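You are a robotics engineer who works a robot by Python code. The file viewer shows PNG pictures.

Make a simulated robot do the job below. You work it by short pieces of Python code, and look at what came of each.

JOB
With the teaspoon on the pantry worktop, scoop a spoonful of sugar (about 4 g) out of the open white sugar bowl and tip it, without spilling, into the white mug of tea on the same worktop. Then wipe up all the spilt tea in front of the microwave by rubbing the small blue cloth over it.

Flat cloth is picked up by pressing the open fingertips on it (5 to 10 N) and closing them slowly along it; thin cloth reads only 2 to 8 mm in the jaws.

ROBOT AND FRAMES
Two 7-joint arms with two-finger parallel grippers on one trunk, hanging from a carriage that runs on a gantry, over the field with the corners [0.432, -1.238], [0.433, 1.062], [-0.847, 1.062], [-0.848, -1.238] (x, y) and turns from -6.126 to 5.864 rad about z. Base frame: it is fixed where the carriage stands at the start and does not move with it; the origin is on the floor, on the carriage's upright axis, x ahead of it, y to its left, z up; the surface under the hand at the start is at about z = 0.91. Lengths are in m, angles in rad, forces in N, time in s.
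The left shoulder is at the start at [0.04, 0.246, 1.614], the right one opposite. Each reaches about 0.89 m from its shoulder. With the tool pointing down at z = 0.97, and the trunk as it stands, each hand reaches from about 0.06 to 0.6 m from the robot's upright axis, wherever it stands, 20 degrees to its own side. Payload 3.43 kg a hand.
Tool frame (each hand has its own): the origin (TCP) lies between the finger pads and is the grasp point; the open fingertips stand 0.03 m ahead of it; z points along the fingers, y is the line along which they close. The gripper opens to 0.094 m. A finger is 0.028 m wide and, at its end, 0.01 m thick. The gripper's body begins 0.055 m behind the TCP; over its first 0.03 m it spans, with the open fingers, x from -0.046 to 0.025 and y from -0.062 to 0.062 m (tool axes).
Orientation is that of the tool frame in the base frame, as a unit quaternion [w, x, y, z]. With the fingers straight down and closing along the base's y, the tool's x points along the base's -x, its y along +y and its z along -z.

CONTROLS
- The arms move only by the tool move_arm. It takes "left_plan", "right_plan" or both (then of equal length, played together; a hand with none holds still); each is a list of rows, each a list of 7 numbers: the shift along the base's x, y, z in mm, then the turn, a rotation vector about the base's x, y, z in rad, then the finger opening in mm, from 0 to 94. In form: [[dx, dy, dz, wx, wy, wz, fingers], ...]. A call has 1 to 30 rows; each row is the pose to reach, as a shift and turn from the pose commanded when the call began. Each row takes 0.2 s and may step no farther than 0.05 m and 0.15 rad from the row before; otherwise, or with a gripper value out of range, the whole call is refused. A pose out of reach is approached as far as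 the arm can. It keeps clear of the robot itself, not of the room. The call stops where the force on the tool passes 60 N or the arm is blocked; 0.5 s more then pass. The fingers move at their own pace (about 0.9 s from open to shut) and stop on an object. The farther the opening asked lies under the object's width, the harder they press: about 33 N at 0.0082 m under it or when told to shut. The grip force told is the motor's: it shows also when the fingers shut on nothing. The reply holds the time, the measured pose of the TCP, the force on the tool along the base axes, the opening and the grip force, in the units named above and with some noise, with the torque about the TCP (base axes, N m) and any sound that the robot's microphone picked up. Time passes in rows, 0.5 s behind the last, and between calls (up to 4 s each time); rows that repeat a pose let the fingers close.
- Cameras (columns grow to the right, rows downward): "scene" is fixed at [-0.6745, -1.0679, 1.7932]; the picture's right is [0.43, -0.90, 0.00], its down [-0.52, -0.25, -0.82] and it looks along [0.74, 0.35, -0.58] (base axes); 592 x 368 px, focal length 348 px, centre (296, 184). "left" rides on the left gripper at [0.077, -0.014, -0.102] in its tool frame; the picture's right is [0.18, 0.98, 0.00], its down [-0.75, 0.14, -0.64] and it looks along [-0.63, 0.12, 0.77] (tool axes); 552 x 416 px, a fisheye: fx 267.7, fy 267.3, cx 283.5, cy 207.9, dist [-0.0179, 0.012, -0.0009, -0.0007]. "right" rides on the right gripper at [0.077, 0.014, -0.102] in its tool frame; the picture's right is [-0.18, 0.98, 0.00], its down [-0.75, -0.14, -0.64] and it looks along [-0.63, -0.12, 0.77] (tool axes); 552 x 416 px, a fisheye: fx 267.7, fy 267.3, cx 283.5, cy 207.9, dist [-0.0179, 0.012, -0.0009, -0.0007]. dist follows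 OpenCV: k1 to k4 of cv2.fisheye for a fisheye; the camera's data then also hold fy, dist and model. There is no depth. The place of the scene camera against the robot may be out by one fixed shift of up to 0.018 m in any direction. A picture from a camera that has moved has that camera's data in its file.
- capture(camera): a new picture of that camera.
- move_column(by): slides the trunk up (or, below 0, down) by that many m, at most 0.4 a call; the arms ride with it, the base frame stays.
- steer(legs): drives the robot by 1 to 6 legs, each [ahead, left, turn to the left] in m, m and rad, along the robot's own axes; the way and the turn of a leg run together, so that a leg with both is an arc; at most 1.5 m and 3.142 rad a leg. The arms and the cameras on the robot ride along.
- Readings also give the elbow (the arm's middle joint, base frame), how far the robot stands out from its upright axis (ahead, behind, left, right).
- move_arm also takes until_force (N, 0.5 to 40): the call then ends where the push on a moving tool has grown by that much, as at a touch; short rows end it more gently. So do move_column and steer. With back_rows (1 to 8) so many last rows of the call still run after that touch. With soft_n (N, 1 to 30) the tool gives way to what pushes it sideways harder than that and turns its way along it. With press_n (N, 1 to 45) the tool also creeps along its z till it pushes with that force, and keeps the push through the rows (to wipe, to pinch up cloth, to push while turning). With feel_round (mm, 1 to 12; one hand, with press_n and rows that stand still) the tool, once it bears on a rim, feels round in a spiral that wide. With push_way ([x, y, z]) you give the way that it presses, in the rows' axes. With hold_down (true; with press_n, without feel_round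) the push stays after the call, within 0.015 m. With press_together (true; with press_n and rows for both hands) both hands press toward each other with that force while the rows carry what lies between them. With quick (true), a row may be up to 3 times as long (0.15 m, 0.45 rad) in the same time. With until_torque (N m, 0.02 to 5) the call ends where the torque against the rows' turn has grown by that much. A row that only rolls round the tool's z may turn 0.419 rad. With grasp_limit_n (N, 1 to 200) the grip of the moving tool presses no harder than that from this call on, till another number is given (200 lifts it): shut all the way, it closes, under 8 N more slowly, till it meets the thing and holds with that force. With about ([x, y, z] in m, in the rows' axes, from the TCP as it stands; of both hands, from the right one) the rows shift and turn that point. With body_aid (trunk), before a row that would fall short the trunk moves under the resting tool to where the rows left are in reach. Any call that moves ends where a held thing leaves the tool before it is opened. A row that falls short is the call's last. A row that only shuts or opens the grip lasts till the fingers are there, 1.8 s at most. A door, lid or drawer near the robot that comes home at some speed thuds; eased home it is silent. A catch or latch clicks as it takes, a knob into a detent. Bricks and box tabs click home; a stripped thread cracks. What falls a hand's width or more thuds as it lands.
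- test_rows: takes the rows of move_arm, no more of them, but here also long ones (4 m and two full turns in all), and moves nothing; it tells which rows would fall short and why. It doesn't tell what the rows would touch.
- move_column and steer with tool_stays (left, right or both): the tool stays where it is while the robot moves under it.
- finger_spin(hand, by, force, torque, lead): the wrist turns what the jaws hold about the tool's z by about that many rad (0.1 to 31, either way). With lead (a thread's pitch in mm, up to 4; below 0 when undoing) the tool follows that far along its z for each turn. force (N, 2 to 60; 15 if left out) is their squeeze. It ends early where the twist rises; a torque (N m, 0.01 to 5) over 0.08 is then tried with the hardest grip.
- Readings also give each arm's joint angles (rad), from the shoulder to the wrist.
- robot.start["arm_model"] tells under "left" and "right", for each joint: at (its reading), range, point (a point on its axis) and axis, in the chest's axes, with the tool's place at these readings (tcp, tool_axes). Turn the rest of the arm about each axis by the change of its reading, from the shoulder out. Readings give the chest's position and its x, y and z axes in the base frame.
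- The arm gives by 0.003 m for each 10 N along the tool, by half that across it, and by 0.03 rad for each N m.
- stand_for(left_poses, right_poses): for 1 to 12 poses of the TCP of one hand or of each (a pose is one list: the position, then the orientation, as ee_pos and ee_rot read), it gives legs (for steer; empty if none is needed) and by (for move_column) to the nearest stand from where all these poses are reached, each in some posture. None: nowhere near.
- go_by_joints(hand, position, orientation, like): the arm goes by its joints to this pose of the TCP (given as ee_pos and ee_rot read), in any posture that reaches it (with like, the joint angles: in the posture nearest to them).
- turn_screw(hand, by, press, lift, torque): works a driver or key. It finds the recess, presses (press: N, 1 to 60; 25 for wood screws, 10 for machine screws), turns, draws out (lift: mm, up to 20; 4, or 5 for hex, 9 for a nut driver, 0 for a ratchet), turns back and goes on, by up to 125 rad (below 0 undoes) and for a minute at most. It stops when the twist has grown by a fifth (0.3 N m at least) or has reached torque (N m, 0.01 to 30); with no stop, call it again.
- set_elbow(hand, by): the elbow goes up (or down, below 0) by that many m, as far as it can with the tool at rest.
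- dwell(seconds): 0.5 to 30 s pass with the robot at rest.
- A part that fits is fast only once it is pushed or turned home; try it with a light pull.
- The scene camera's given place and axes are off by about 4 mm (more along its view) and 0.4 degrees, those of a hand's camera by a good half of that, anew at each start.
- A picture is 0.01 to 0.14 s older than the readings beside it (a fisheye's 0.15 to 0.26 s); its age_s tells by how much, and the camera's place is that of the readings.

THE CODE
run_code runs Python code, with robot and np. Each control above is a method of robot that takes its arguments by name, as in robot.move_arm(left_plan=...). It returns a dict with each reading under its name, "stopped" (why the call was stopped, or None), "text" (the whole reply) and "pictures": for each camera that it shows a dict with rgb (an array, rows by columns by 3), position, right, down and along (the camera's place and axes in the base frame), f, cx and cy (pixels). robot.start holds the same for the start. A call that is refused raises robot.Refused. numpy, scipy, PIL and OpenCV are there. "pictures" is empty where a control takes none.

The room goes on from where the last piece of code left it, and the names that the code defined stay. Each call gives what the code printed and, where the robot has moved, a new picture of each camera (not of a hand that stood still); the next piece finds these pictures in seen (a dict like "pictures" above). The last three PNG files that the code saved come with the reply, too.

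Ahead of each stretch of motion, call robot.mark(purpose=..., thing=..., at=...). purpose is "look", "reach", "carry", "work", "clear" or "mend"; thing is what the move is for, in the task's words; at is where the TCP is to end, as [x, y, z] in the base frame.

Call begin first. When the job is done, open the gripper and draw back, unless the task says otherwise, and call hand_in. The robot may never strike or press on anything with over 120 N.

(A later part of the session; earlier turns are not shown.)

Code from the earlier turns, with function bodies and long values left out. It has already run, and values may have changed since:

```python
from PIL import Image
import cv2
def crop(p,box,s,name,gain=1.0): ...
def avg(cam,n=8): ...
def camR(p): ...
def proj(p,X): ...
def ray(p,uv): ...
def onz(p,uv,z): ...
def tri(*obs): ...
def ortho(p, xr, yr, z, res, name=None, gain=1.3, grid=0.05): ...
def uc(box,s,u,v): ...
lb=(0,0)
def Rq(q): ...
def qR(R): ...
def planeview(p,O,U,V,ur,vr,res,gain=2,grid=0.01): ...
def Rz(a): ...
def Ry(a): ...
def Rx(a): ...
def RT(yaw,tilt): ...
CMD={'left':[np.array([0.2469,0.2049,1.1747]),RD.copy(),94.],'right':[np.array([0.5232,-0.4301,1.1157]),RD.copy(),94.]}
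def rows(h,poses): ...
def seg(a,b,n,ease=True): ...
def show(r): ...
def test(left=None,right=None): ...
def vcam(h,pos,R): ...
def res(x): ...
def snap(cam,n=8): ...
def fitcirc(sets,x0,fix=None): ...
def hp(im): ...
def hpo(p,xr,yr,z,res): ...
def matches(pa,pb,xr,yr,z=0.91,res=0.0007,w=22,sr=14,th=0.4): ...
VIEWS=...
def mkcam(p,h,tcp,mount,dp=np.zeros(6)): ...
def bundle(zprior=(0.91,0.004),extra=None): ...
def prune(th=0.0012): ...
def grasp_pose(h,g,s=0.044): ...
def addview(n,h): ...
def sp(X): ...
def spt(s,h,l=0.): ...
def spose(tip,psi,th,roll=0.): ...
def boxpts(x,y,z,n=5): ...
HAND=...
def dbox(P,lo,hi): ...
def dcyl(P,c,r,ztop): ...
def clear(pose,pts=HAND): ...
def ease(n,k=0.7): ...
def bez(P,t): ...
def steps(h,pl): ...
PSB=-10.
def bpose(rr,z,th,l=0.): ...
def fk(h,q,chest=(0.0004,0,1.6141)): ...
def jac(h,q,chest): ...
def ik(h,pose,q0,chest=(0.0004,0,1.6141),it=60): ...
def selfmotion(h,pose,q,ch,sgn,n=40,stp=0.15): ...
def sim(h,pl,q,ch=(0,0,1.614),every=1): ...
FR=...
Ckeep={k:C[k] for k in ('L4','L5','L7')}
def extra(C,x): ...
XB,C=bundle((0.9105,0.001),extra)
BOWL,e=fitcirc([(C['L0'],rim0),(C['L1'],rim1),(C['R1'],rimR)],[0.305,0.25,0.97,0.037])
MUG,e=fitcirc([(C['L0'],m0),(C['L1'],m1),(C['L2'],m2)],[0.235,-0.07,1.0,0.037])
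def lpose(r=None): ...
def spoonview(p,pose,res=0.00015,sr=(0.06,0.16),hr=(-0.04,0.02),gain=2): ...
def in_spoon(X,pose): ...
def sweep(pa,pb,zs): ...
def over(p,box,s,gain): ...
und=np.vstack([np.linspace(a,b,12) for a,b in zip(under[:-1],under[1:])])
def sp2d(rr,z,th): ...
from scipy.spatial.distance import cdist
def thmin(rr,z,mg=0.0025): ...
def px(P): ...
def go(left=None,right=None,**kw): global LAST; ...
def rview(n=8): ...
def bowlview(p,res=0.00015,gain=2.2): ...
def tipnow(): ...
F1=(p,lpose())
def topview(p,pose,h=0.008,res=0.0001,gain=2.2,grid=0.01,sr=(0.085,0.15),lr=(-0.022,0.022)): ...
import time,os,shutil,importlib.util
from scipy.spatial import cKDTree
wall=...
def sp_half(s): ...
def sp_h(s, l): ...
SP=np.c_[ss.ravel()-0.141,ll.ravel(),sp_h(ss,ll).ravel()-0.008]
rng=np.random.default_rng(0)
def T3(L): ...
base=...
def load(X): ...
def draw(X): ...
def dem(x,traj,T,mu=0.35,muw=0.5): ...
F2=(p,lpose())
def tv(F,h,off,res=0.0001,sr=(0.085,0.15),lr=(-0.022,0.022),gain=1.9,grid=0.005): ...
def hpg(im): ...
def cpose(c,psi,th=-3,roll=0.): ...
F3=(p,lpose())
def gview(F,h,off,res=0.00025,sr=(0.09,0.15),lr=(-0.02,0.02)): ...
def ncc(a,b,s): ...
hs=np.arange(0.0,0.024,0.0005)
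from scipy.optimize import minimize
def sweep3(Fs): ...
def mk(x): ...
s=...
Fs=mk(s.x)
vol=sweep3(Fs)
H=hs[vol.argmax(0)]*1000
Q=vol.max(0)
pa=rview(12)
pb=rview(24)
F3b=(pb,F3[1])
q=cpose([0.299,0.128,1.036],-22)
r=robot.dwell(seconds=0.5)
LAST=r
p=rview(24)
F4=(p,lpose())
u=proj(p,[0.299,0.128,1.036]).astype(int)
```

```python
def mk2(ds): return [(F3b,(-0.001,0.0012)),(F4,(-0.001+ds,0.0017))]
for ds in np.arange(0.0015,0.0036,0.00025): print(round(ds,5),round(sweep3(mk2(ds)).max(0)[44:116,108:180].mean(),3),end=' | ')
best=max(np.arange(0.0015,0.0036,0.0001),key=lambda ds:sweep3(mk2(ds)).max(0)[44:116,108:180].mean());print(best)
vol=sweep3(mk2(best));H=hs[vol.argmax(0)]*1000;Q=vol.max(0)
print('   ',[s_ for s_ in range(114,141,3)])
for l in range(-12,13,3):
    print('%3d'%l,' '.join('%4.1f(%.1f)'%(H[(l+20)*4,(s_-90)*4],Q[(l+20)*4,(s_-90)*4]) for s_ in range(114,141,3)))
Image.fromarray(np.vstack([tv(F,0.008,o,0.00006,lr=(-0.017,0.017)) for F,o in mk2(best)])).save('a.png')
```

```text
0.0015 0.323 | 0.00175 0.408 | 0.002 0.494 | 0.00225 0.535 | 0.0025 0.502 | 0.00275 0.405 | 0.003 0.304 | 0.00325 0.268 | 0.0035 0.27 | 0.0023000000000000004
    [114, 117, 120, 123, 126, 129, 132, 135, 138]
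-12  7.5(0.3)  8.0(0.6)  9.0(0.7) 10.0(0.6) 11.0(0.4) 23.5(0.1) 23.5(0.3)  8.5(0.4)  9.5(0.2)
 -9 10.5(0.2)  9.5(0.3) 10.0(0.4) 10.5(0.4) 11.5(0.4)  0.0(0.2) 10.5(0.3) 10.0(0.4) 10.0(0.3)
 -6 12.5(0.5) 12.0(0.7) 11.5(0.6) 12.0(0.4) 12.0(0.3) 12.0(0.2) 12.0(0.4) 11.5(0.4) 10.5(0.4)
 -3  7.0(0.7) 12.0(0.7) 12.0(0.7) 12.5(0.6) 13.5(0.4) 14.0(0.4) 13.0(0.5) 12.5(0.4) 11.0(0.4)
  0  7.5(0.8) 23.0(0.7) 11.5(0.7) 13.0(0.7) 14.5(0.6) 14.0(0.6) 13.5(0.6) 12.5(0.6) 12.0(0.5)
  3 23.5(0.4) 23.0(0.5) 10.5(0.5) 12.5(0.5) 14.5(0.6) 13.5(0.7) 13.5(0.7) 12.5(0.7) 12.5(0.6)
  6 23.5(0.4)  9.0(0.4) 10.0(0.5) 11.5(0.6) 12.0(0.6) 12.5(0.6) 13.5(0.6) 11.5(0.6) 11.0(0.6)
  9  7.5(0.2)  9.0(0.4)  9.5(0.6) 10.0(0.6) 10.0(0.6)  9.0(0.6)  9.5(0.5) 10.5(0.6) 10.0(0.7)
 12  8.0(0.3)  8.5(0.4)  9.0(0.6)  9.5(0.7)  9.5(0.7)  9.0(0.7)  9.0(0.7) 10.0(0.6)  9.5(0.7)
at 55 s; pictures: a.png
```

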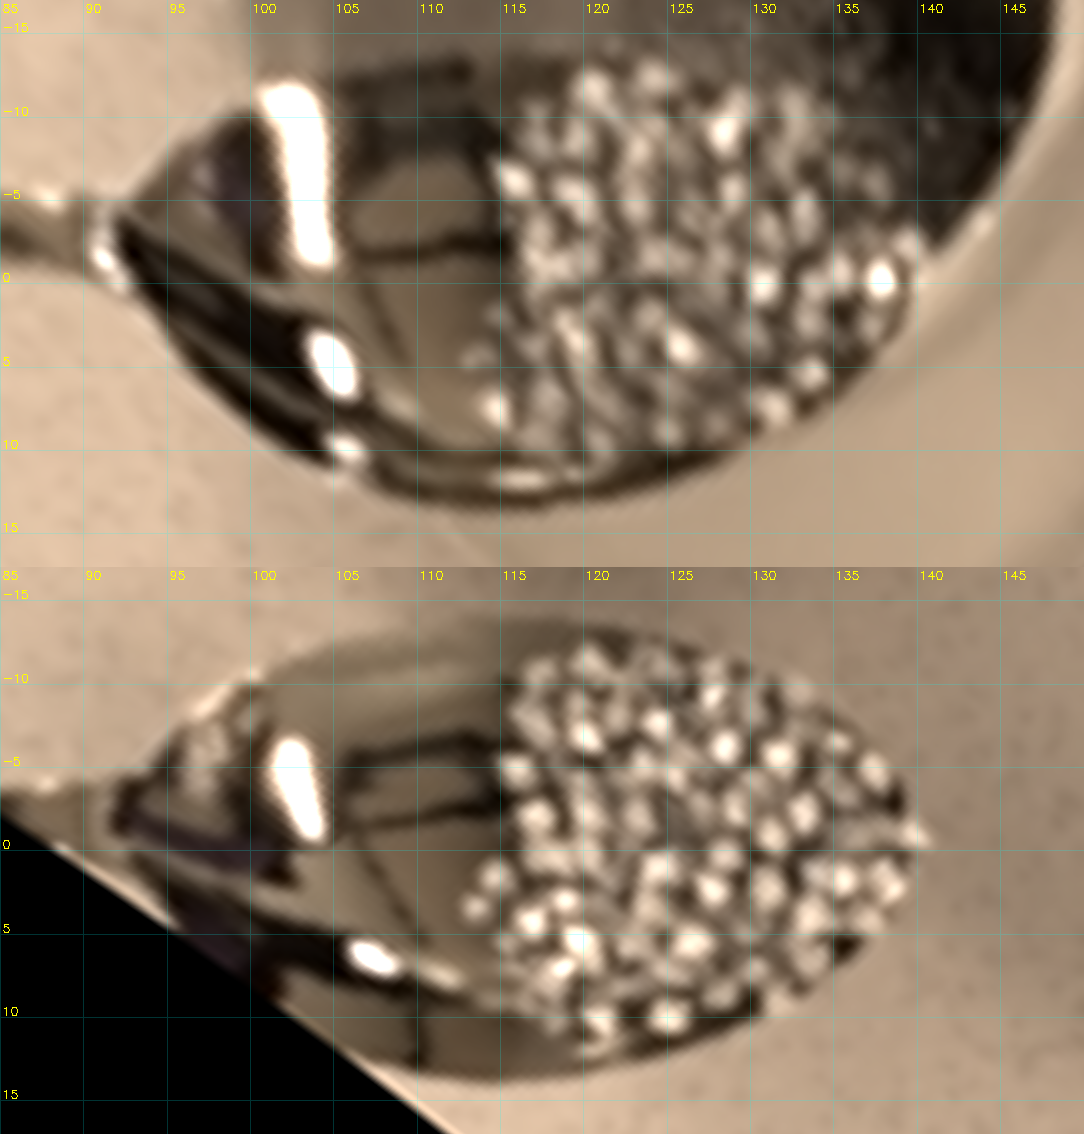

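```python
p=addview('L9','left');VIEWS.pop('L9');Ckeep['L9']=p
def circ_over(p,c,box,s,gain=2):
    im=np.clip(p['rgb'][box[1]:box[3],box[0]:box[2]]*gain,0,255).astype(np.uint8);im=cv2.resize(im,None,fx=s,fy=s,interpolation=cv2.INTER_CUBIC)
    a=np.linspace(0,6.283,40)
    for uv in (proj(p,np.c_[c[0]+c[3]*np.cos(a),c[1]+c[3]*np.sin(a),0*a+c[2]])-box[:2]+.5)*s-.5: cv2.circle(im,(int(uv[0]),int(uv[1])),2,(255,0,0),-1)
    return im
Image.fromarray(circ_over(p,MUG,(20,30,150,165),7)).save('a.png')
print('tea',fitcirc([(C['L0'],[uc(lb,2.5,*q) for q in [(178,150),(176,175),(182,205),(196,222)]]),(C['L1'],[uc(lb,2.5,*q) for q in [(158,150),(162,185),(180,215),(200,232)]])],[0.24,-0.07,0.96,0.035],MUG[:2]))
PSM=-42.;dM=Rz(PSM)@[1,0,0];nM=Rz(PSM)@[0,1,0]
cM=np.array([*MUG[:2],1.028])+0.002*dM
carry=seg(CMD['left'],cpose(cM,PSM),16)
SPB=np.array([spt(a+0.141,c+0.008,b) for a,b,c in SP[::97]]);SPH=np.array([spt(a,b) for a,b in und[:80]])
def tip_rows(n=14):
    o=[]
    for t in ease(n,0.3):
        u=min(1,t*1.8);u=u*(2-u)
        o.append(cpose(cM-0.004*nM*u+0.003*dM*u-[0,0,0.028*u],PSM,-3+31*u,-100*t**1.2))
    return o
tp=tip_rows(16)
a=np.linspace(0,6.283,200);RIM=np.c_[MUG[0]+MUG[3]*np.cos(a),MUG[1]+MUG[3]*np.sin(a),0*a+MUG[2]]
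RH=CMD['right'][0]+np.vstack([HAND*[1,-1,1],FR])@CMD['right'][1].T
for k in carry[::3]+tp: 
    P=k[0]+np.vstack([SPB,SPH])@k[1].T
    print(clear(k),'rim',round(cdist(P,RIM).min()*1000),'low',round(P[:,2].min(),3),'right hand',round(cdist(np.vstack([P,k[0]+HAND@k[1].T]),RH).min()*1000))
print(steps('left',carry+tp));sim('left',carry+tp,LAST['left_joint angles'],every=2);test(left=carry[1::2]+tp)
```

```text
tea (array([ 0.2397, -0.0732,  0.9593,  0.0336]), np.float64(1.4))
[151. 153. 208.  78. 161.] rim 157 low 1.023 right hand 29
[175. 173. 233.  99. 133.] rim 124 low 1.022 right hand 52
[202. 202. 271. 135.  95.] rim 77 low 1.02 right hand 86
[232. 237. 308. 171.  60.] rim 32 low 1.018 right hand 93
[261. 268. 336. 195.  40.] rim 17 low 1.016 right hand 108
[280. 285. 353. 210.  32.] rim 23 low 1.015 right hand 117
[276. 284. 351. 212.  32.] rim 22 low 1.016 right hand 110
[268. 281. 344. 213.  32.] rim 20 low 1.012 right hand 100
[259. 277. 334. 213.  31.] rim 18 low 1.007 right hand 89
[248. 271. 322. 212.  29.] rim 17 low 1.003 right hand 77
[228. 262. 308. 210.  27.] rim 17 low 0.999 right hand 64
[208. 252. 292. 208.  24.] rim 17 low 0.995 right hand 52
[188. 240. 275. 203.  22.] rim 17 low 0.992 right hand 42
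[169. 219. 256. 193.  20.] rim 16 low 0.99 right hand 33
[154. 196. 238. 179.  18.] rim 16 low 0.989 right hand 31
[142. 174. 223. 163.  17.] rim 16 low 0.989 right hand 31
[134. 156. 211. 150.  16.] rim 16 low 0.988 right hand 36
[130. 141. 203. 139.  15.] rim 16 low 0.988 right hand 42
[129. 131. 197. 126.  15.] rim 15 low 0.988 right hand 50
[132. 127. 193. 111.  15.] rim 15 low 0.988 right hand 57
[137. 126. 192.  97.  14.] rim 15 low 0.988 right hand 68
[143. 129. 192.  87.  14.] rim 15 low 0.988 right hand 79
(np.float64(0.014894964098647977), 0.1342815321896197)
2 [ 0.36  0.81 -2.08  1.93  1.09 -0.62  0.64] 0.0 [0.12 0.47 1.37] [0.03 0.26 1.21] 0.102 0.01
4 [ 0.36  0.77 -2.08  1.92  1.08 -0.63  0.61] 0.0 [0.12 0.46 1.36] [0.03 0.24 1.2 ] 0.102 0.02
6 [ 0.36  0.72 -2.08  1.91  1.07 -0.64  0.57] 0.0 [0.12 0.45 1.35] [0.03 0.22 1.2 ] 0.102 0.03
8 [ 0.35  0.66 -2.08  1.89  1.05 -0.66  0.54] 0.0 [0.12 0.43 1.34] [0.03 0.2  1.2 ] 0.101 0.03
10 [ 0.35  0.6  -2.08  1.87  1.02 -0.68  0.51] 0.0 [0.13 0.42 1.33] [0.03 0.19 1.2 ] 0.101 0.03
12 [ 0.35  0.55 -2.08  1.84  0.99 -0.69  0.49] 0.0 [0.13 0.4  1.32] [0.03 0.17 1.19] 0.1 0.03
14 [ 0.36  0.51 -2.08  1.82  0.96 -0.71  0.49] 0.0 [0.13 0.39 1.32] [0.03 0.15 1.19] 0.1 0.02
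16 [ 0.36  0.48 -2.08  1.81  0.94 -0.71  0.48] 0.0 [0.13 0.38 1.32] [0.03 0.14 1.19] 0.1 0.01
18 [ 0.42  0.54 -1.95  1.92  0.53 -0.88  0.77] 0.0 [0.15 0.4  1.33] [0.09 0.14 1.22] 0.073 0.25
20 [ 0.39  0.59 -1.66  1.95 -0.13 -0.88  1.26] 0.0 [0.15 0.41 1.34] [0.16 0.14 1.24] 0.069 0.33
22 [ 0.35  0.58 -1.45  1.9  -0.54 -0.71  1.62] 0.0 [0.15 0.41 1.33] [0.21 0.14 1.25] 0.091 0.15
24 [ 0.33  0.61 -1.36  1.84 -0.62 -0.47  1.78] 0.0 [0.14 0.41 1.34] [0.24 0.16 1.24] 0.121 0.13
26 [ 0.26  0.64 -1.3   1.76 -0.58 -0.19  1.84] 0.0 [0.12 0.42 1.34] [0.24 0.19 1.22] 0.148 0.14
28 [ 0.19  0.65 -1.24  1.66 -0.53  0.07  1.9 ] 0.0 [0.1  0.43 1.33] [0.23 0.22 1.19] 0.138 0.13
30 [ 0.12  0.62 -1.19  1.54 -0.5   0.31  1.97] 0.0 [0.09 0.42 1.33] [0.21 0.23 1.15] 0.126 0.11
32 [ 0.06  0.58 -1.15  1.43 -0.47  0.5   2.04] 0.0 [0.07 0.41 1.32] [0.2  0.24 1.13] 0.117 0.09
every row is in reach
at 55 s; pictures: scene, a.png
```

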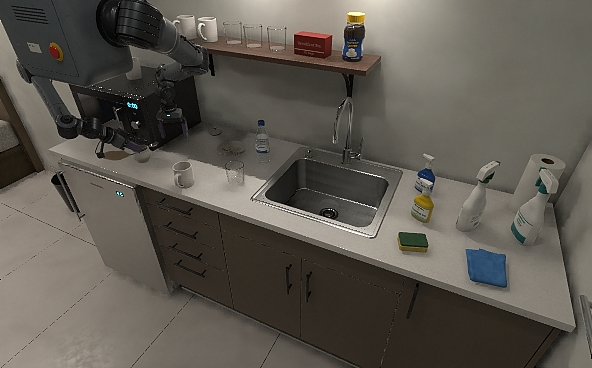

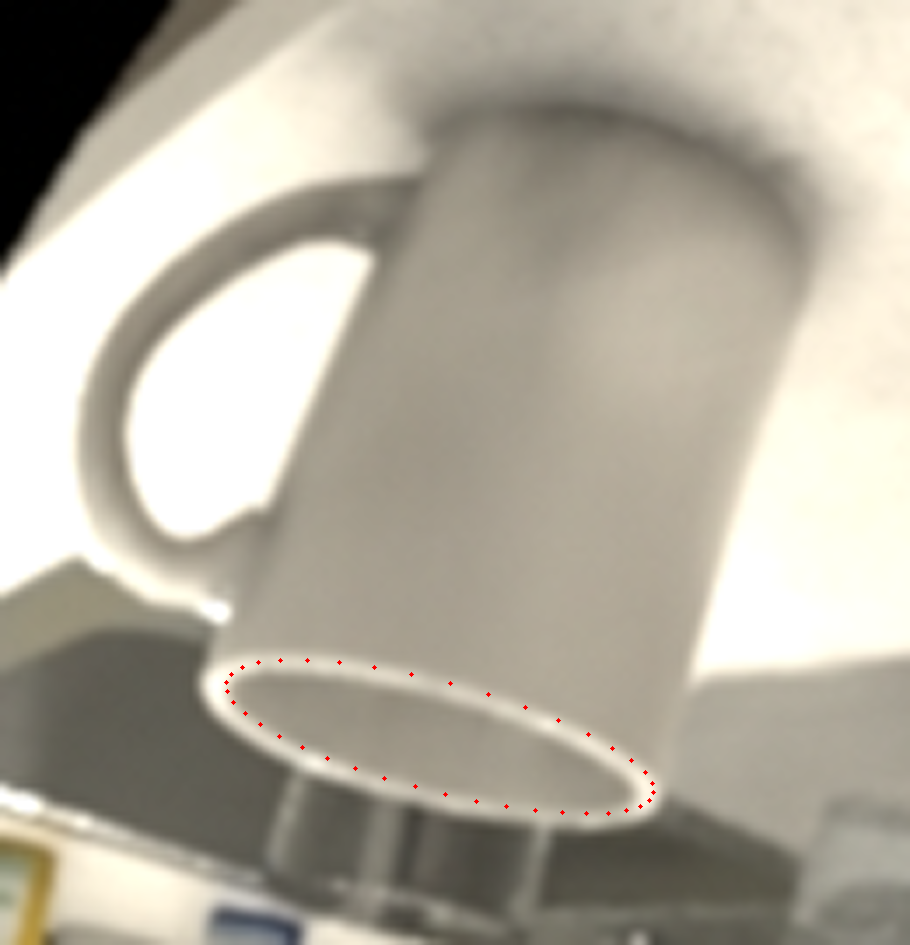

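```python
MUG[:3]+=[-0.001,0,0.0005]
PSM=-38.;dM=Rz(PSM)@[1,0,0];nM=Rz(PSM)@[0,1,0]
cM=np.array([*MUG[:2],1.028])+0.002*dM
carry=seg(CMD['left'],cpose(cM,PSM),14)
def tip_pose(t):
    u=min(1,t*2.2);u=u*(2-u)
    return cpose(cM-0.004*nM*u+0.002*dM*u-[0,0,0.026*u],PSM,-3+19*u+9*t,-105*t**1.15)
tp=[tip_pose(t) for t in ease(16,0.2)]
o=[]
for k in carry+tp: 
    P=k[0]+np.vstack([SPB,SPH])@k[1].T
    o.append([*clear(k),cdist(P,RIM).min()*1000,cdist(k[0]+HAND@k[1].T,RH).min()*1000])
print(np.min(o,0),steps('left',carry+tp));test(left=carry+tp)
robot.mark(purpose='carry',thing='spoonful of sugar to the mug of tea',at=[float(x) for x in carry[-1][0]])
r=go(left=carry)
p=addview('L10','left');VIEWS.pop('L10');Ckeep['L10']=p
Image.fromarray(circ_over(p,MUG,(190,40,380,220),5)).save('a.png')
crop(avg('scene'),(130,120,230,200),10,'b.png',1.2)
```

```text
[152.     144.     202.      79.      15.      12.8762  56.9495] (np.float64(0.01755176777197836), 0.1333765046454263)
every row is in reach
stopped: None t 57.9 base [0.0006, 0.0006, 0.002] chest [0.0003, -0.0011, 1.6132]
left pos [0.1681, -0.0175, 1.045] err mm [-0.1  0.7 -0.7] rot err deg [0.1 0.1 0.3] F [1.3, -1.2, 0.0] M [-0.01, 0.02, -0.02] gap 0.0062 33.7 
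   q [0.305, 0.438, -2.066, 1.775, 1.033, -0.735, 0.45] elbow [0.1215, 0.3662, 1.3049]
right pos [0.3914, 0.0892, 1.0653] err mm [ 1.4 -0.8  0.3] rot err deg [-0.1  0.1  0. ] F [1.2, -0.2, 0.8] M [-0.03, -0.01, -0.01] gap 0.094 0.0 
   q [1.037, -0.152, -1.784, 1.019, -1.183, -0.384, 2.239] elbow [0.322, -0.1664, 1.439]
  | left joints allow a turn about the tool's z of: [3.665, -3.491]
at 58 s; pictures: scene, left, a.png, b.png
```

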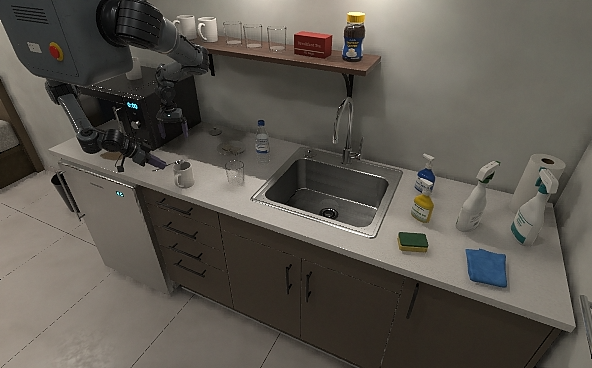

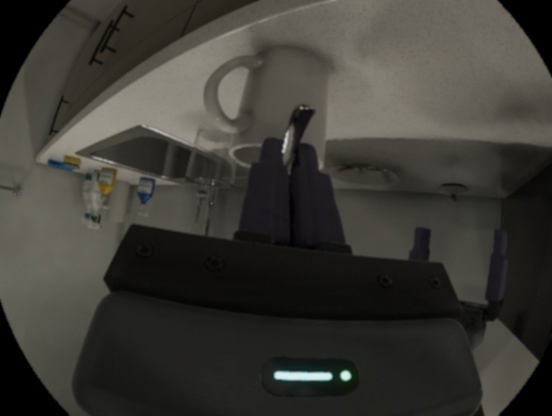

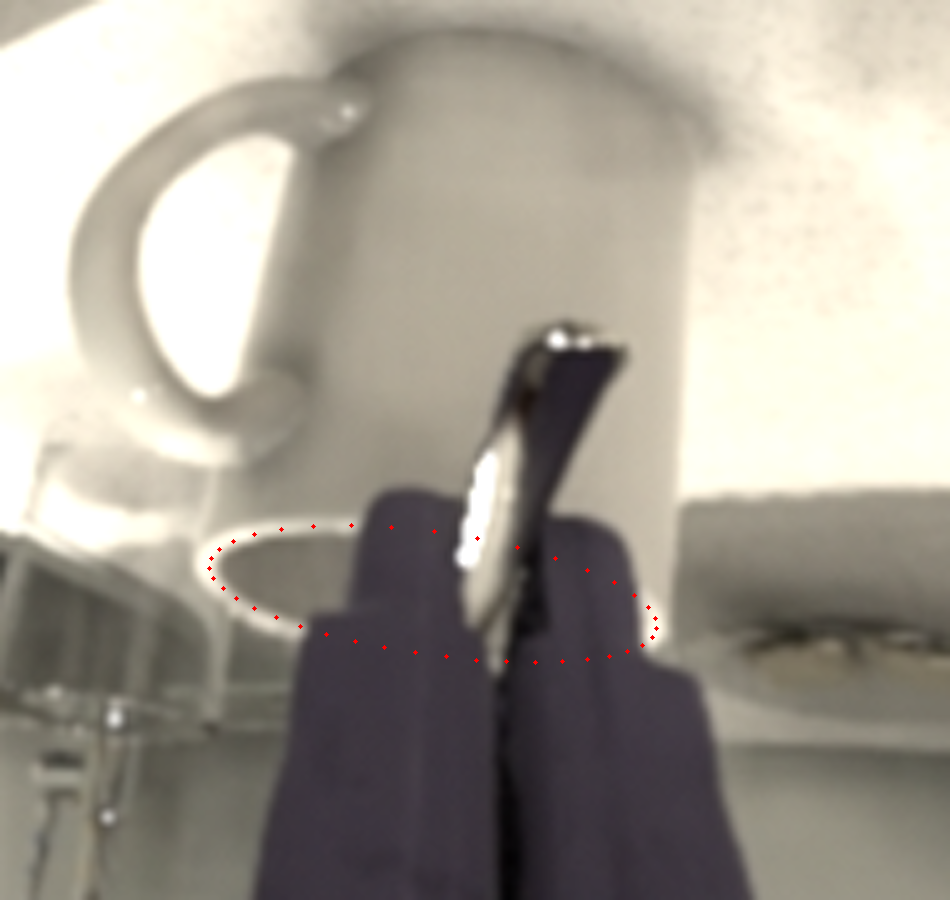

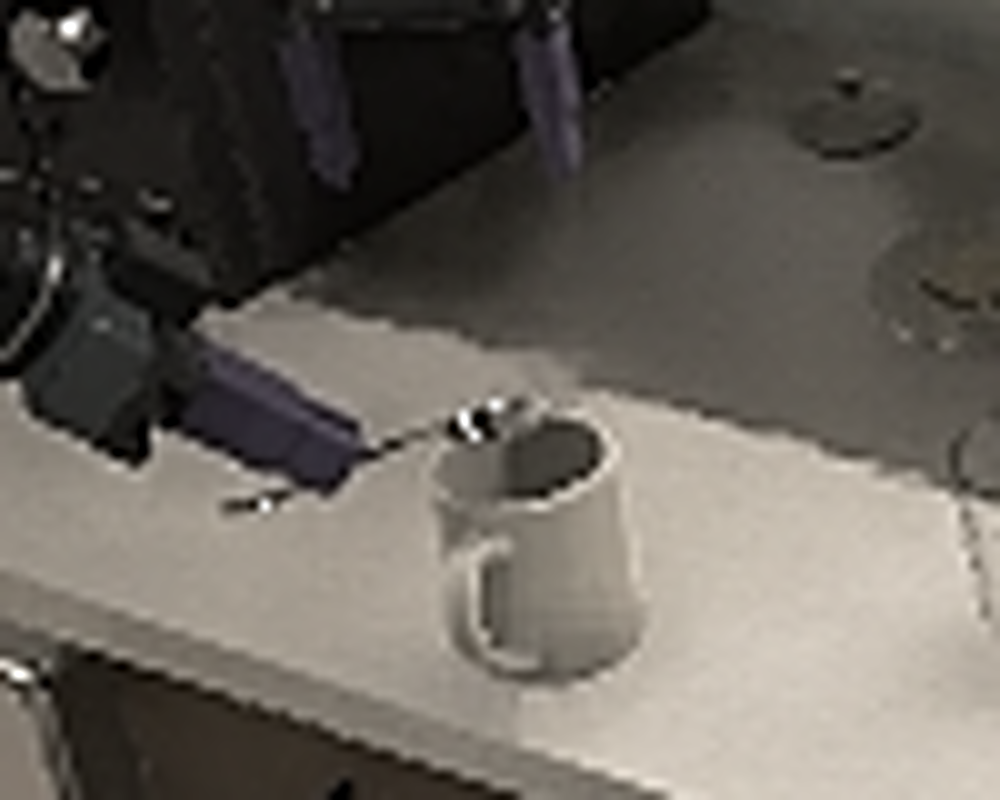

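```python
robot.mark(purpose='work',thing='tip the sugar into the mug of tea',at=[float(x) for x in tp[-1][0]])
r=go(left=tp)
crop(avg('scene'),(110,100,230,200),9,'b.png',1.2)
p=addview('L11','left');VIEWS.pop('L11');Ckeep['L11']=p
Image.fromarray(circ_over(p,MUG,(130,40,430,260),4)).save('a.png')
```

```text
stopped: None t 62.2 base [0.0006, 0.0006, 0.002] chest [-0.0001, -0.0008, 1.6149]
left pos [0.1876, -0.0091, 1.0353] err mm [1.4 0.7 0.4] rot err deg [ 0.1 -0.2 -0. ] F [-0.6, -0.7, 0.2] M [0.01, 0.0, 0.02] gap 0.0063 33.2 
   q [0.086, 0.588, -1.326, 1.391, -0.161, 0.646, 2.171] elbow [0.0723, 0.408, 1.3164]
right pos [0.3915, 0.0892, 1.0653] err mm [ 1.5 -0.8  0.3] rot err deg [-0.1  0.1  0. ] F [-0.2, -0.2, -0.9] M [-0.04, -0.01, -0.02] gap 0.094 0.1 
   q [1.035, -0.152, -1.784, 1.019, -1.182, -0.384, 2.238] elbow [0.322, -0.1664, 1.439]
  | left joints allow a turn about the tool's z of: [5.934, -1.571]
at 62 s; pictures: scene, left, b.png, a.png
```

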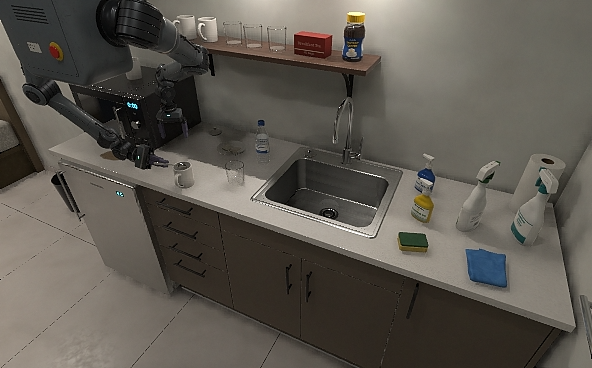

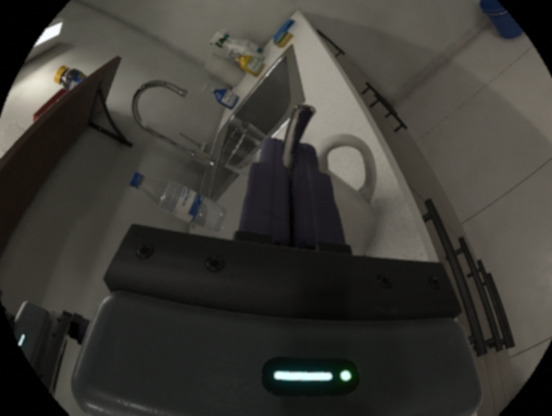

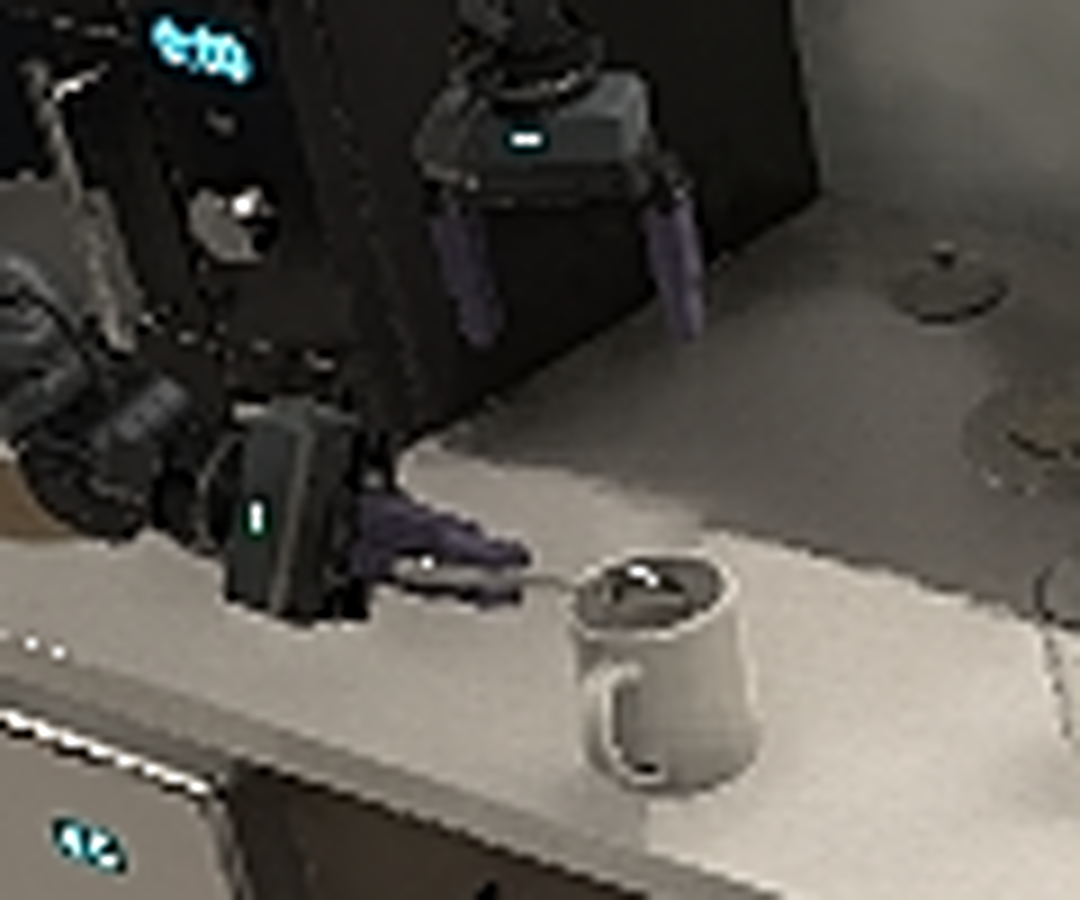

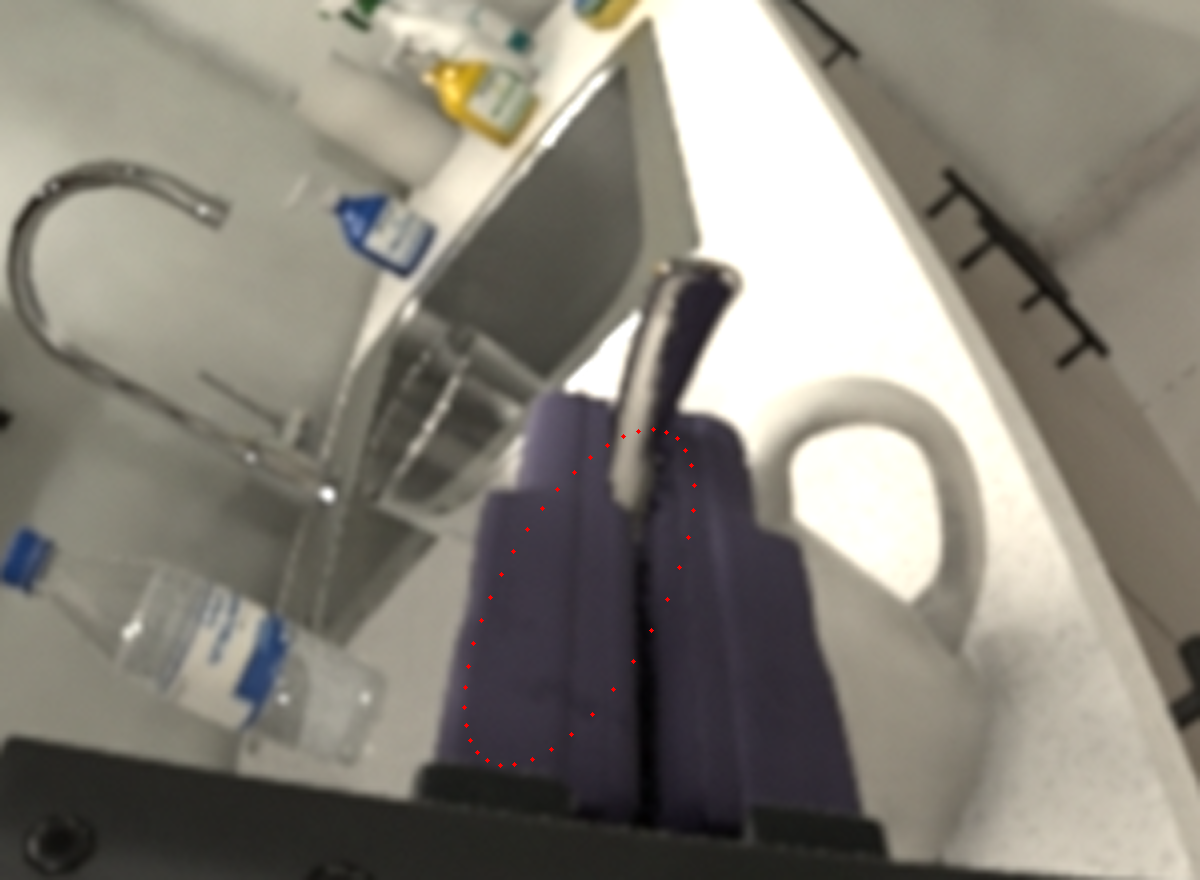

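```python
DG=0.0028;RGn=DG/2
pts=rng.uniform([-0.04,-0.04,0.917],[0.04,0.04,0.957],(150000,3));pts=pts[np.hypot(pts[:,0],pts[:,1])<np.interp(pts[:,2],wall[1:,1],wall[1:,0])-0.002]
nb=cKDTree(pts);ok=np.ones(len(pts),bool);keep=[]
for i in range(len(pts)):
    if ok[i]: keep.append(i);ok[nb.query_ball_point(pts[i],DG)]=False
X0=dem(pts[keep],None,0.5,mu=0.15,muw=0.3);print(len(X0),np.percentile(X0[:,2],[90,99]))
X0=dem(X0[X0[:,2]<0.9325],None,0.2,0.15,0.4)
VG=np.pi*0.025**2*0.011/((np.hypot(X0[:,0],X0[:,1])<0.025)&(X0[:,2]>0.919)&(X0[:,2]<0.930)).sum()*1e6;print(VG,len(X0)*VG)
RES={}
for mu in (0.05,0.1,0.18):
    t0=time.time();RES[mu]=dem(X0,base,2.4,mu,0.4);print(mu,load(RES[mu]),time.time()-t0)
Image.fromarray(np.hstack([draw(x) for x in RES.values()])).save('a.png')
p=rview(16);Rb1=p
Image.fromarray(np.hstack([ortho(q,(0.26,0.36),(0.2,0.32),0.932,0.0002,gain=3,grid=0.02) for q in (C['R1'],p)])).save('b.png')
```

```text
4243 [0.9357 0.938 ]
0.019130601854233684 57.90833181276536
0.05 2.123496805819939 18.59567165374756
0.1 2.1426274076741727 18.541121006011963
0.18 2.5635006484673135 18.608012199401855
at 62 s; pictures: a.png, b.png
```

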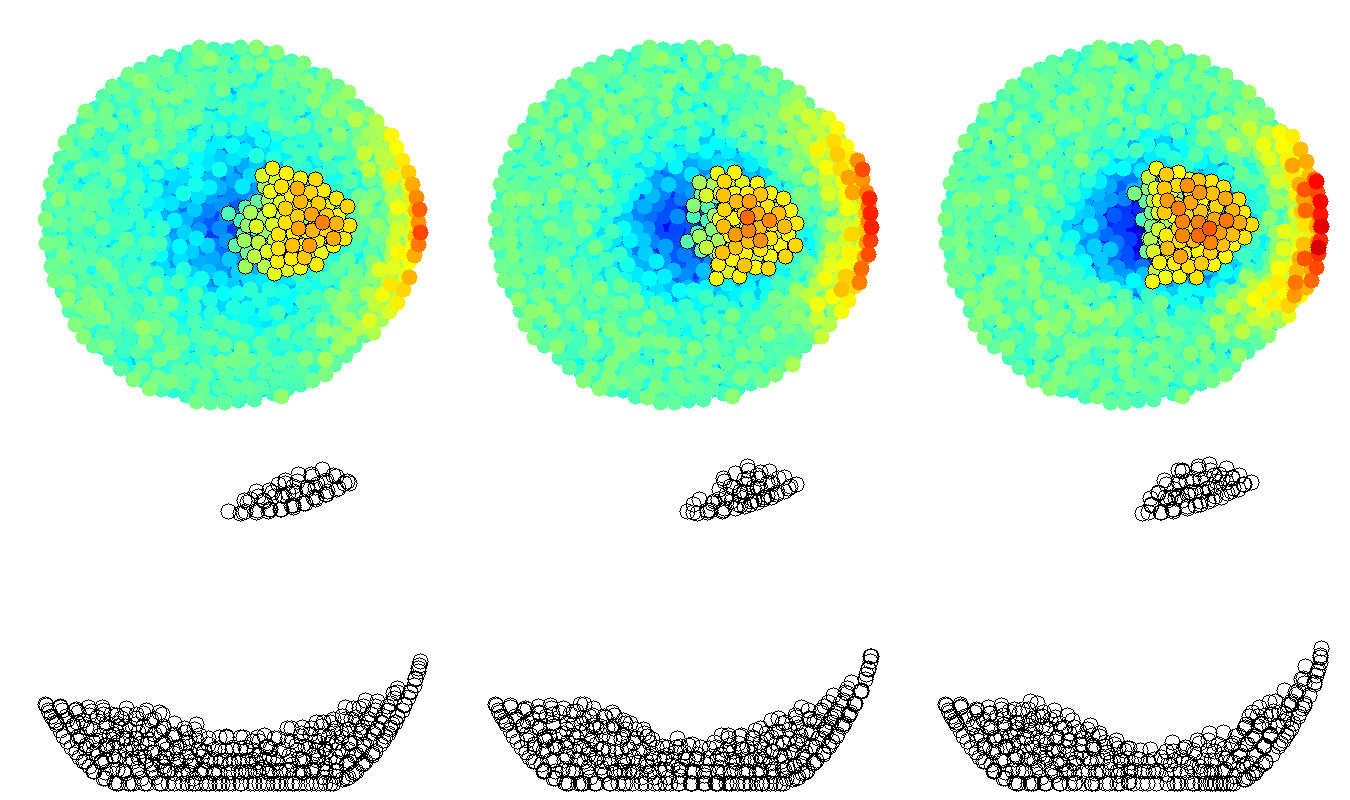

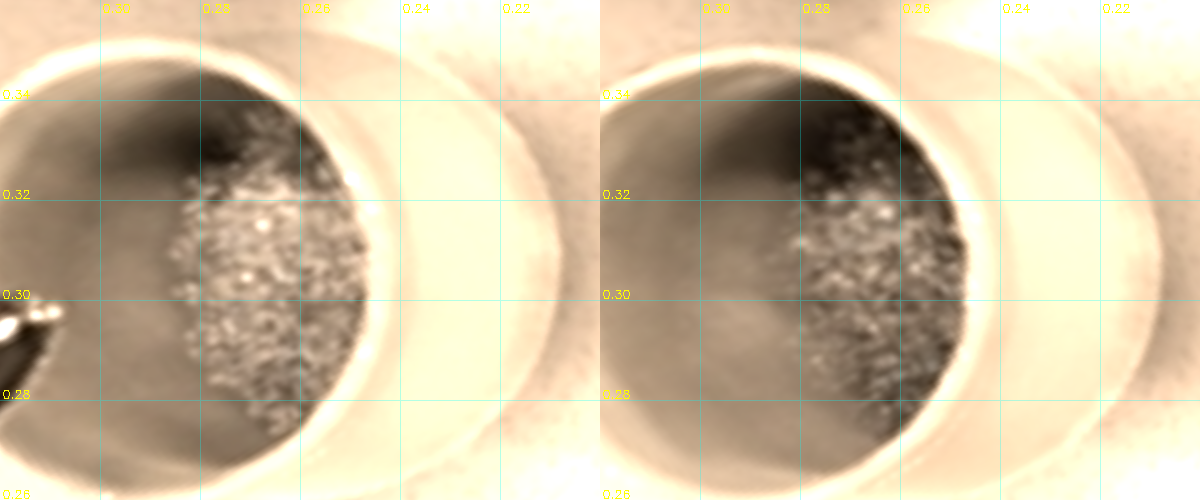

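```python
Xr=RES[0.18];Xr=Xr[Xr[:,2]<0.958]
def stroke(way,mg=0.002,lat=None,yaw=0):
    L=[(-0.004,0.945,57),(-0.0045,0.938,58),(-0.004,0.931,58.5),(-0.0025,0.925,58.5)]+[(a,b,max(0,thmin(a,b,mg))) for a,b in way]
    o=[]
    for a,b,c in L:
        l=0 if lat is None else (np.interp(a,[0,0.03],[lat,0]) if c>30 else 0)
        v=Rz(yaw)@[a,l,0];o.append((v[0],v[1],b,c,yaw,0))
    return o
deep=[(0.0,0.9195),(0.005,0.9185),(0.012,0.918),(0.019,0.918),(0.024,0.919),(0.028,0.9215),(0.031,0.9255),(0.034,0.9305),(0.0365,0.936),(0.038,0.943),(0.0378,0.950),(0.0358,0.957),(0.0328,0.964),(0.030,0.970),(0.028,0.975)]
out={}
for n_,tr in (('same',base),('deep',stroke(deep)),('deep yaw25',stroke(deep,yaw=25)),('deep lat10',stroke(deep,lat=-0.01))):
    out[n_]=dem(Xr,tr,2.4,0.18,0.4);print(n_,load(out[n_]))
Image.fromarray(np.hstack([draw(x) for x in out.values()])).save('a.png')
```

```text
same 1.45392574092176
deep 2.6974148614469495
deep yaw25 2.582631250321547
deep lat10 2.716545463301183
at 62 s; pictures: a.png
```

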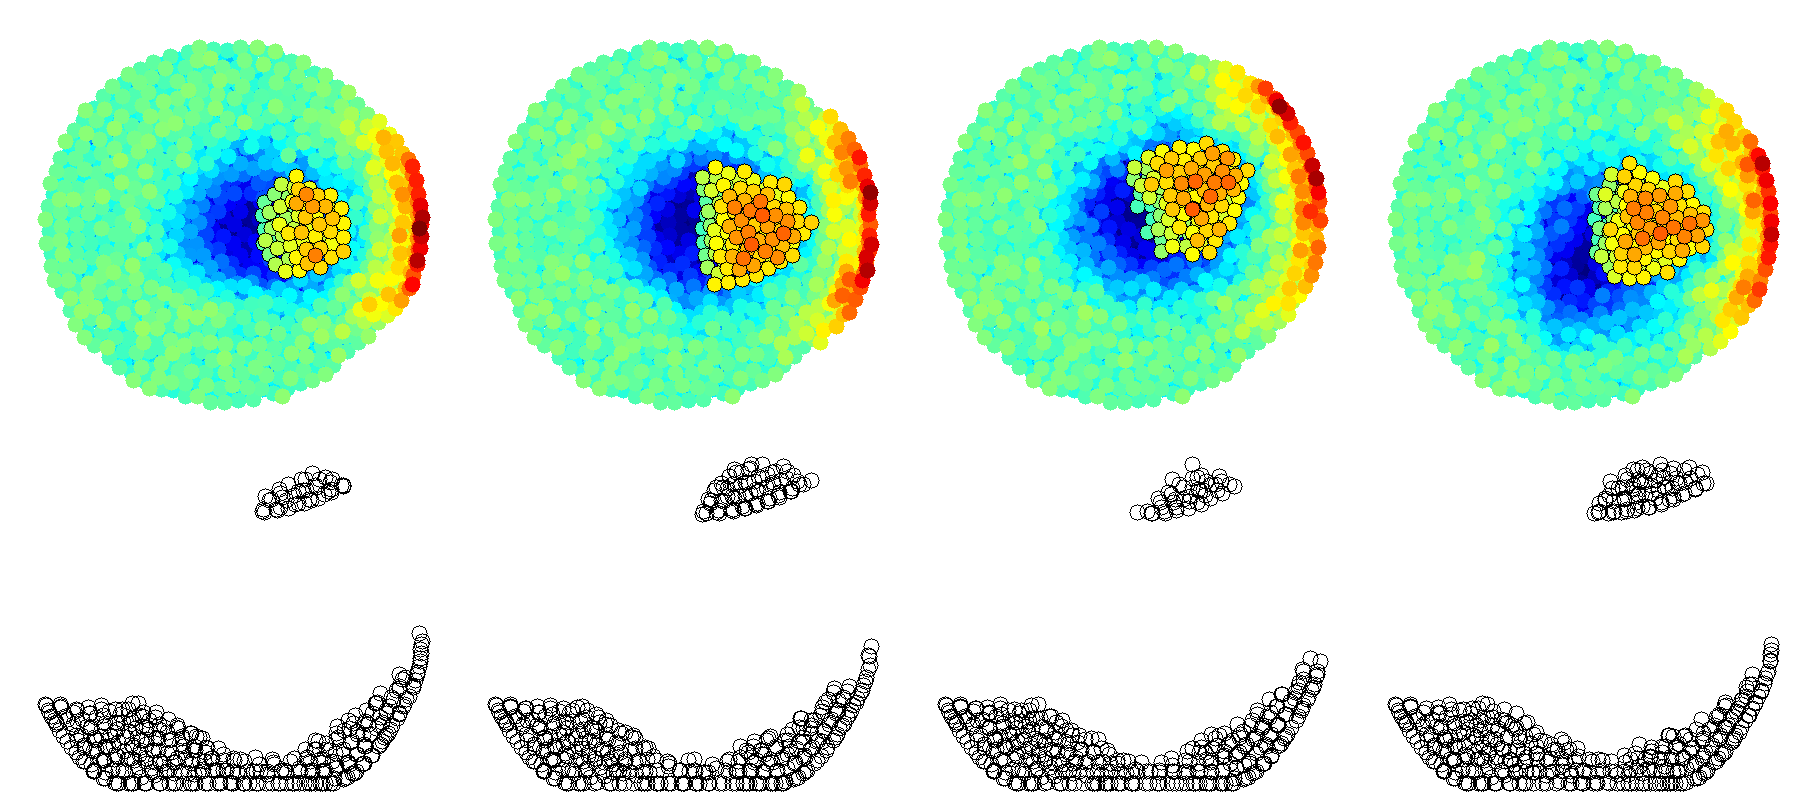

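```python
def sm(t,a,b): u=np.clip((t-a)/(b-a),0,1);return 0.4*u+0.6*(3*u*u-2*u**3)
hov2=bpose(0.0,0.992,52,-0.004);cH=hov2[0]+hov2[1]@spt(0.124,0.008)
c0=CMD['left'][0]+CMD['left'][1]@spt(0.124,0.008)
pl=[cpose(bez([c0,c0+[0,0,0.07],cH+[-0.06,-0.02,0.02],cH+[0,0,0.02],cH],t),PSM+(PSB-PSM)*sm(t,0,0.8),25+27*sm(t,0.55,1),-105*(1-sm(t,0,0.85))) for t in ease(23,0.15)]
o=[]
for k in pl: 
    P=k[0]+np.vstack([SPB,SPH])@k[1].T
    o.append([*clear(k),cdist(P,RIM).min()*1000,dcyl(P,BOWL,0.04,0.977)*1000,cdist(k[0]+HAND@k[1].T,RH).min()*1000])
print(np.min(o,0),steps('left',pl));sim('left',pl,LAST['left_joint angles'],every=2);test(left=pl)
assert np.min(o)>10 and np.min(o,0)[-1]>35 and steps('left',pl)[1]<0.15 and steps('left',pl)[0]<0.05
robot.mark(purpose='carry',thing='teaspoon to the sugar bowl for the rest of the 4 g',at=[float(x) for x in hov2[0]])
r=go(left=pl)
p=rview();Image.fromarray(spoonview(p,lpose(),0.0001)).save('a.png')
p=addview('L12','left');VIEWS.pop('L12');Ckeep['L12']=p
crop(p,(0,30,330,250),4,'b.png',1.6)
```

```text
[48.     60.     89.     82.     21.     15.5554 15.     70.1477] (np.float64(0.02217623227461032), 0.11950920687378914)
2 [ 0.09  0.67 -1.33  1.54 -0.15  0.52  2.15] 0.0 [0.07 0.43 1.33] [0.16 0.24 1.14] 0.129 0.07
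4 [ 0.09  0.79 -1.34  1.69 -0.15  0.39  2.09] 0.0 [0.07 0.46 1.35] [0.16 0.27 1.17] 0.138 0.07
6 [ 0.11  0.92 -1.35  1.83 -0.14  0.23  2.01] 0.0 [0.07 0.5  1.39] [0.15 0.3  1.2 ] 0.146 0.08
8 [ 0.12  1.05 -1.35  1.96 -0.14  0.06  1.92] 0.0 [0.07 0.52 1.42] [0.15 0.32 1.24] 0.151 0.09
10 [ 0.13  1.16 -1.36  2.07 -0.14 -0.14  1.82] 0.0 [0.07 0.54 1.45] [0.15 0.34 1.27] 0.134 0.1
12 [ 0.14  1.22 -1.36  2.14 -0.13 -0.35  1.72] 0.0 [0.07 0.55 1.47] [0.14 0.35 1.29] 0.11 0.11
14 [ 0.19  1.24 -1.35  2.19 -0.24 -0.58  1.72] 0.0 [0.07 0.56 1.48] [0.16 0.34 1.31] 0.086 0.12
16 [ 0.31  1.18 -1.31  2.2  -0.62 -0.75  1.92] 0.0 [0.1  0.55 1.47] [0.21 0.33 1.33] 0.071 0.22
18 [ 0.44  1.06 -1.27  2.13 -1.07 -0.77  2.19] 0.0 [0.13 0.53 1.44] [0.26 0.3  1.34] 0.074 0.21
20 [ 0.53  0.96 -1.26  2.04 -1.32 -0.69  2.3 ] 0.0 [0.16 0.51 1.43] [0.3  0.28 1.34] 0.09 0.08
22 [ 0.57  0.91 -1.26  1.96 -1.41 -0.61  2.32] 0.0 [0.17 0.5  1.43] [0.33 0.27 1.34] 0.105 0.04
23 [ 0.58  0.9  -1.26  1.93 -1.42 -0.59  2.32] 0.0 [0.18 0.49 1.42] [0.34 0.27 1.34] 0.109 0.03
every row is in reach
stopped: None t 68.0 base [0.0006, 0.0006, 0.002] chest [-0.0002, -0.0008, 1.6152]
left pos [0.2582, 0.2543, 1.0904] err mm [-0.8  0.4 -0. ] rot err deg [ 0.1 -0.1 -0.2] F [0.3, -0.8, 0.0] M [-0.03, -0.02, -0.02] gap 0.0063 33.3 
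   q [0.693, 0.911, -1.407, 1.943, -1.356, -0.553, 2.342] elbow [0.1941, 0.4917, 1.4386]
right pos [0.3913, 0.0894, 1.0653] err mm [ 1.3 -0.6  0.3] rot err deg [-0.1  0.1  0. ] F [0.1, 0.3, 0.5] M [-0.03, -0.02, 0.02] gap 0.094 0.1 
   q [1.035, -0.154, -1.784, 1.018, -1.182, -0.384, 2.238] elbow [0.32, -0.1671, 1.4403]
  | left joints allow a turn about the tool's z of: [5.411, -0.698]
at 68 s; pictures: scene, left, a.png, b.png
```

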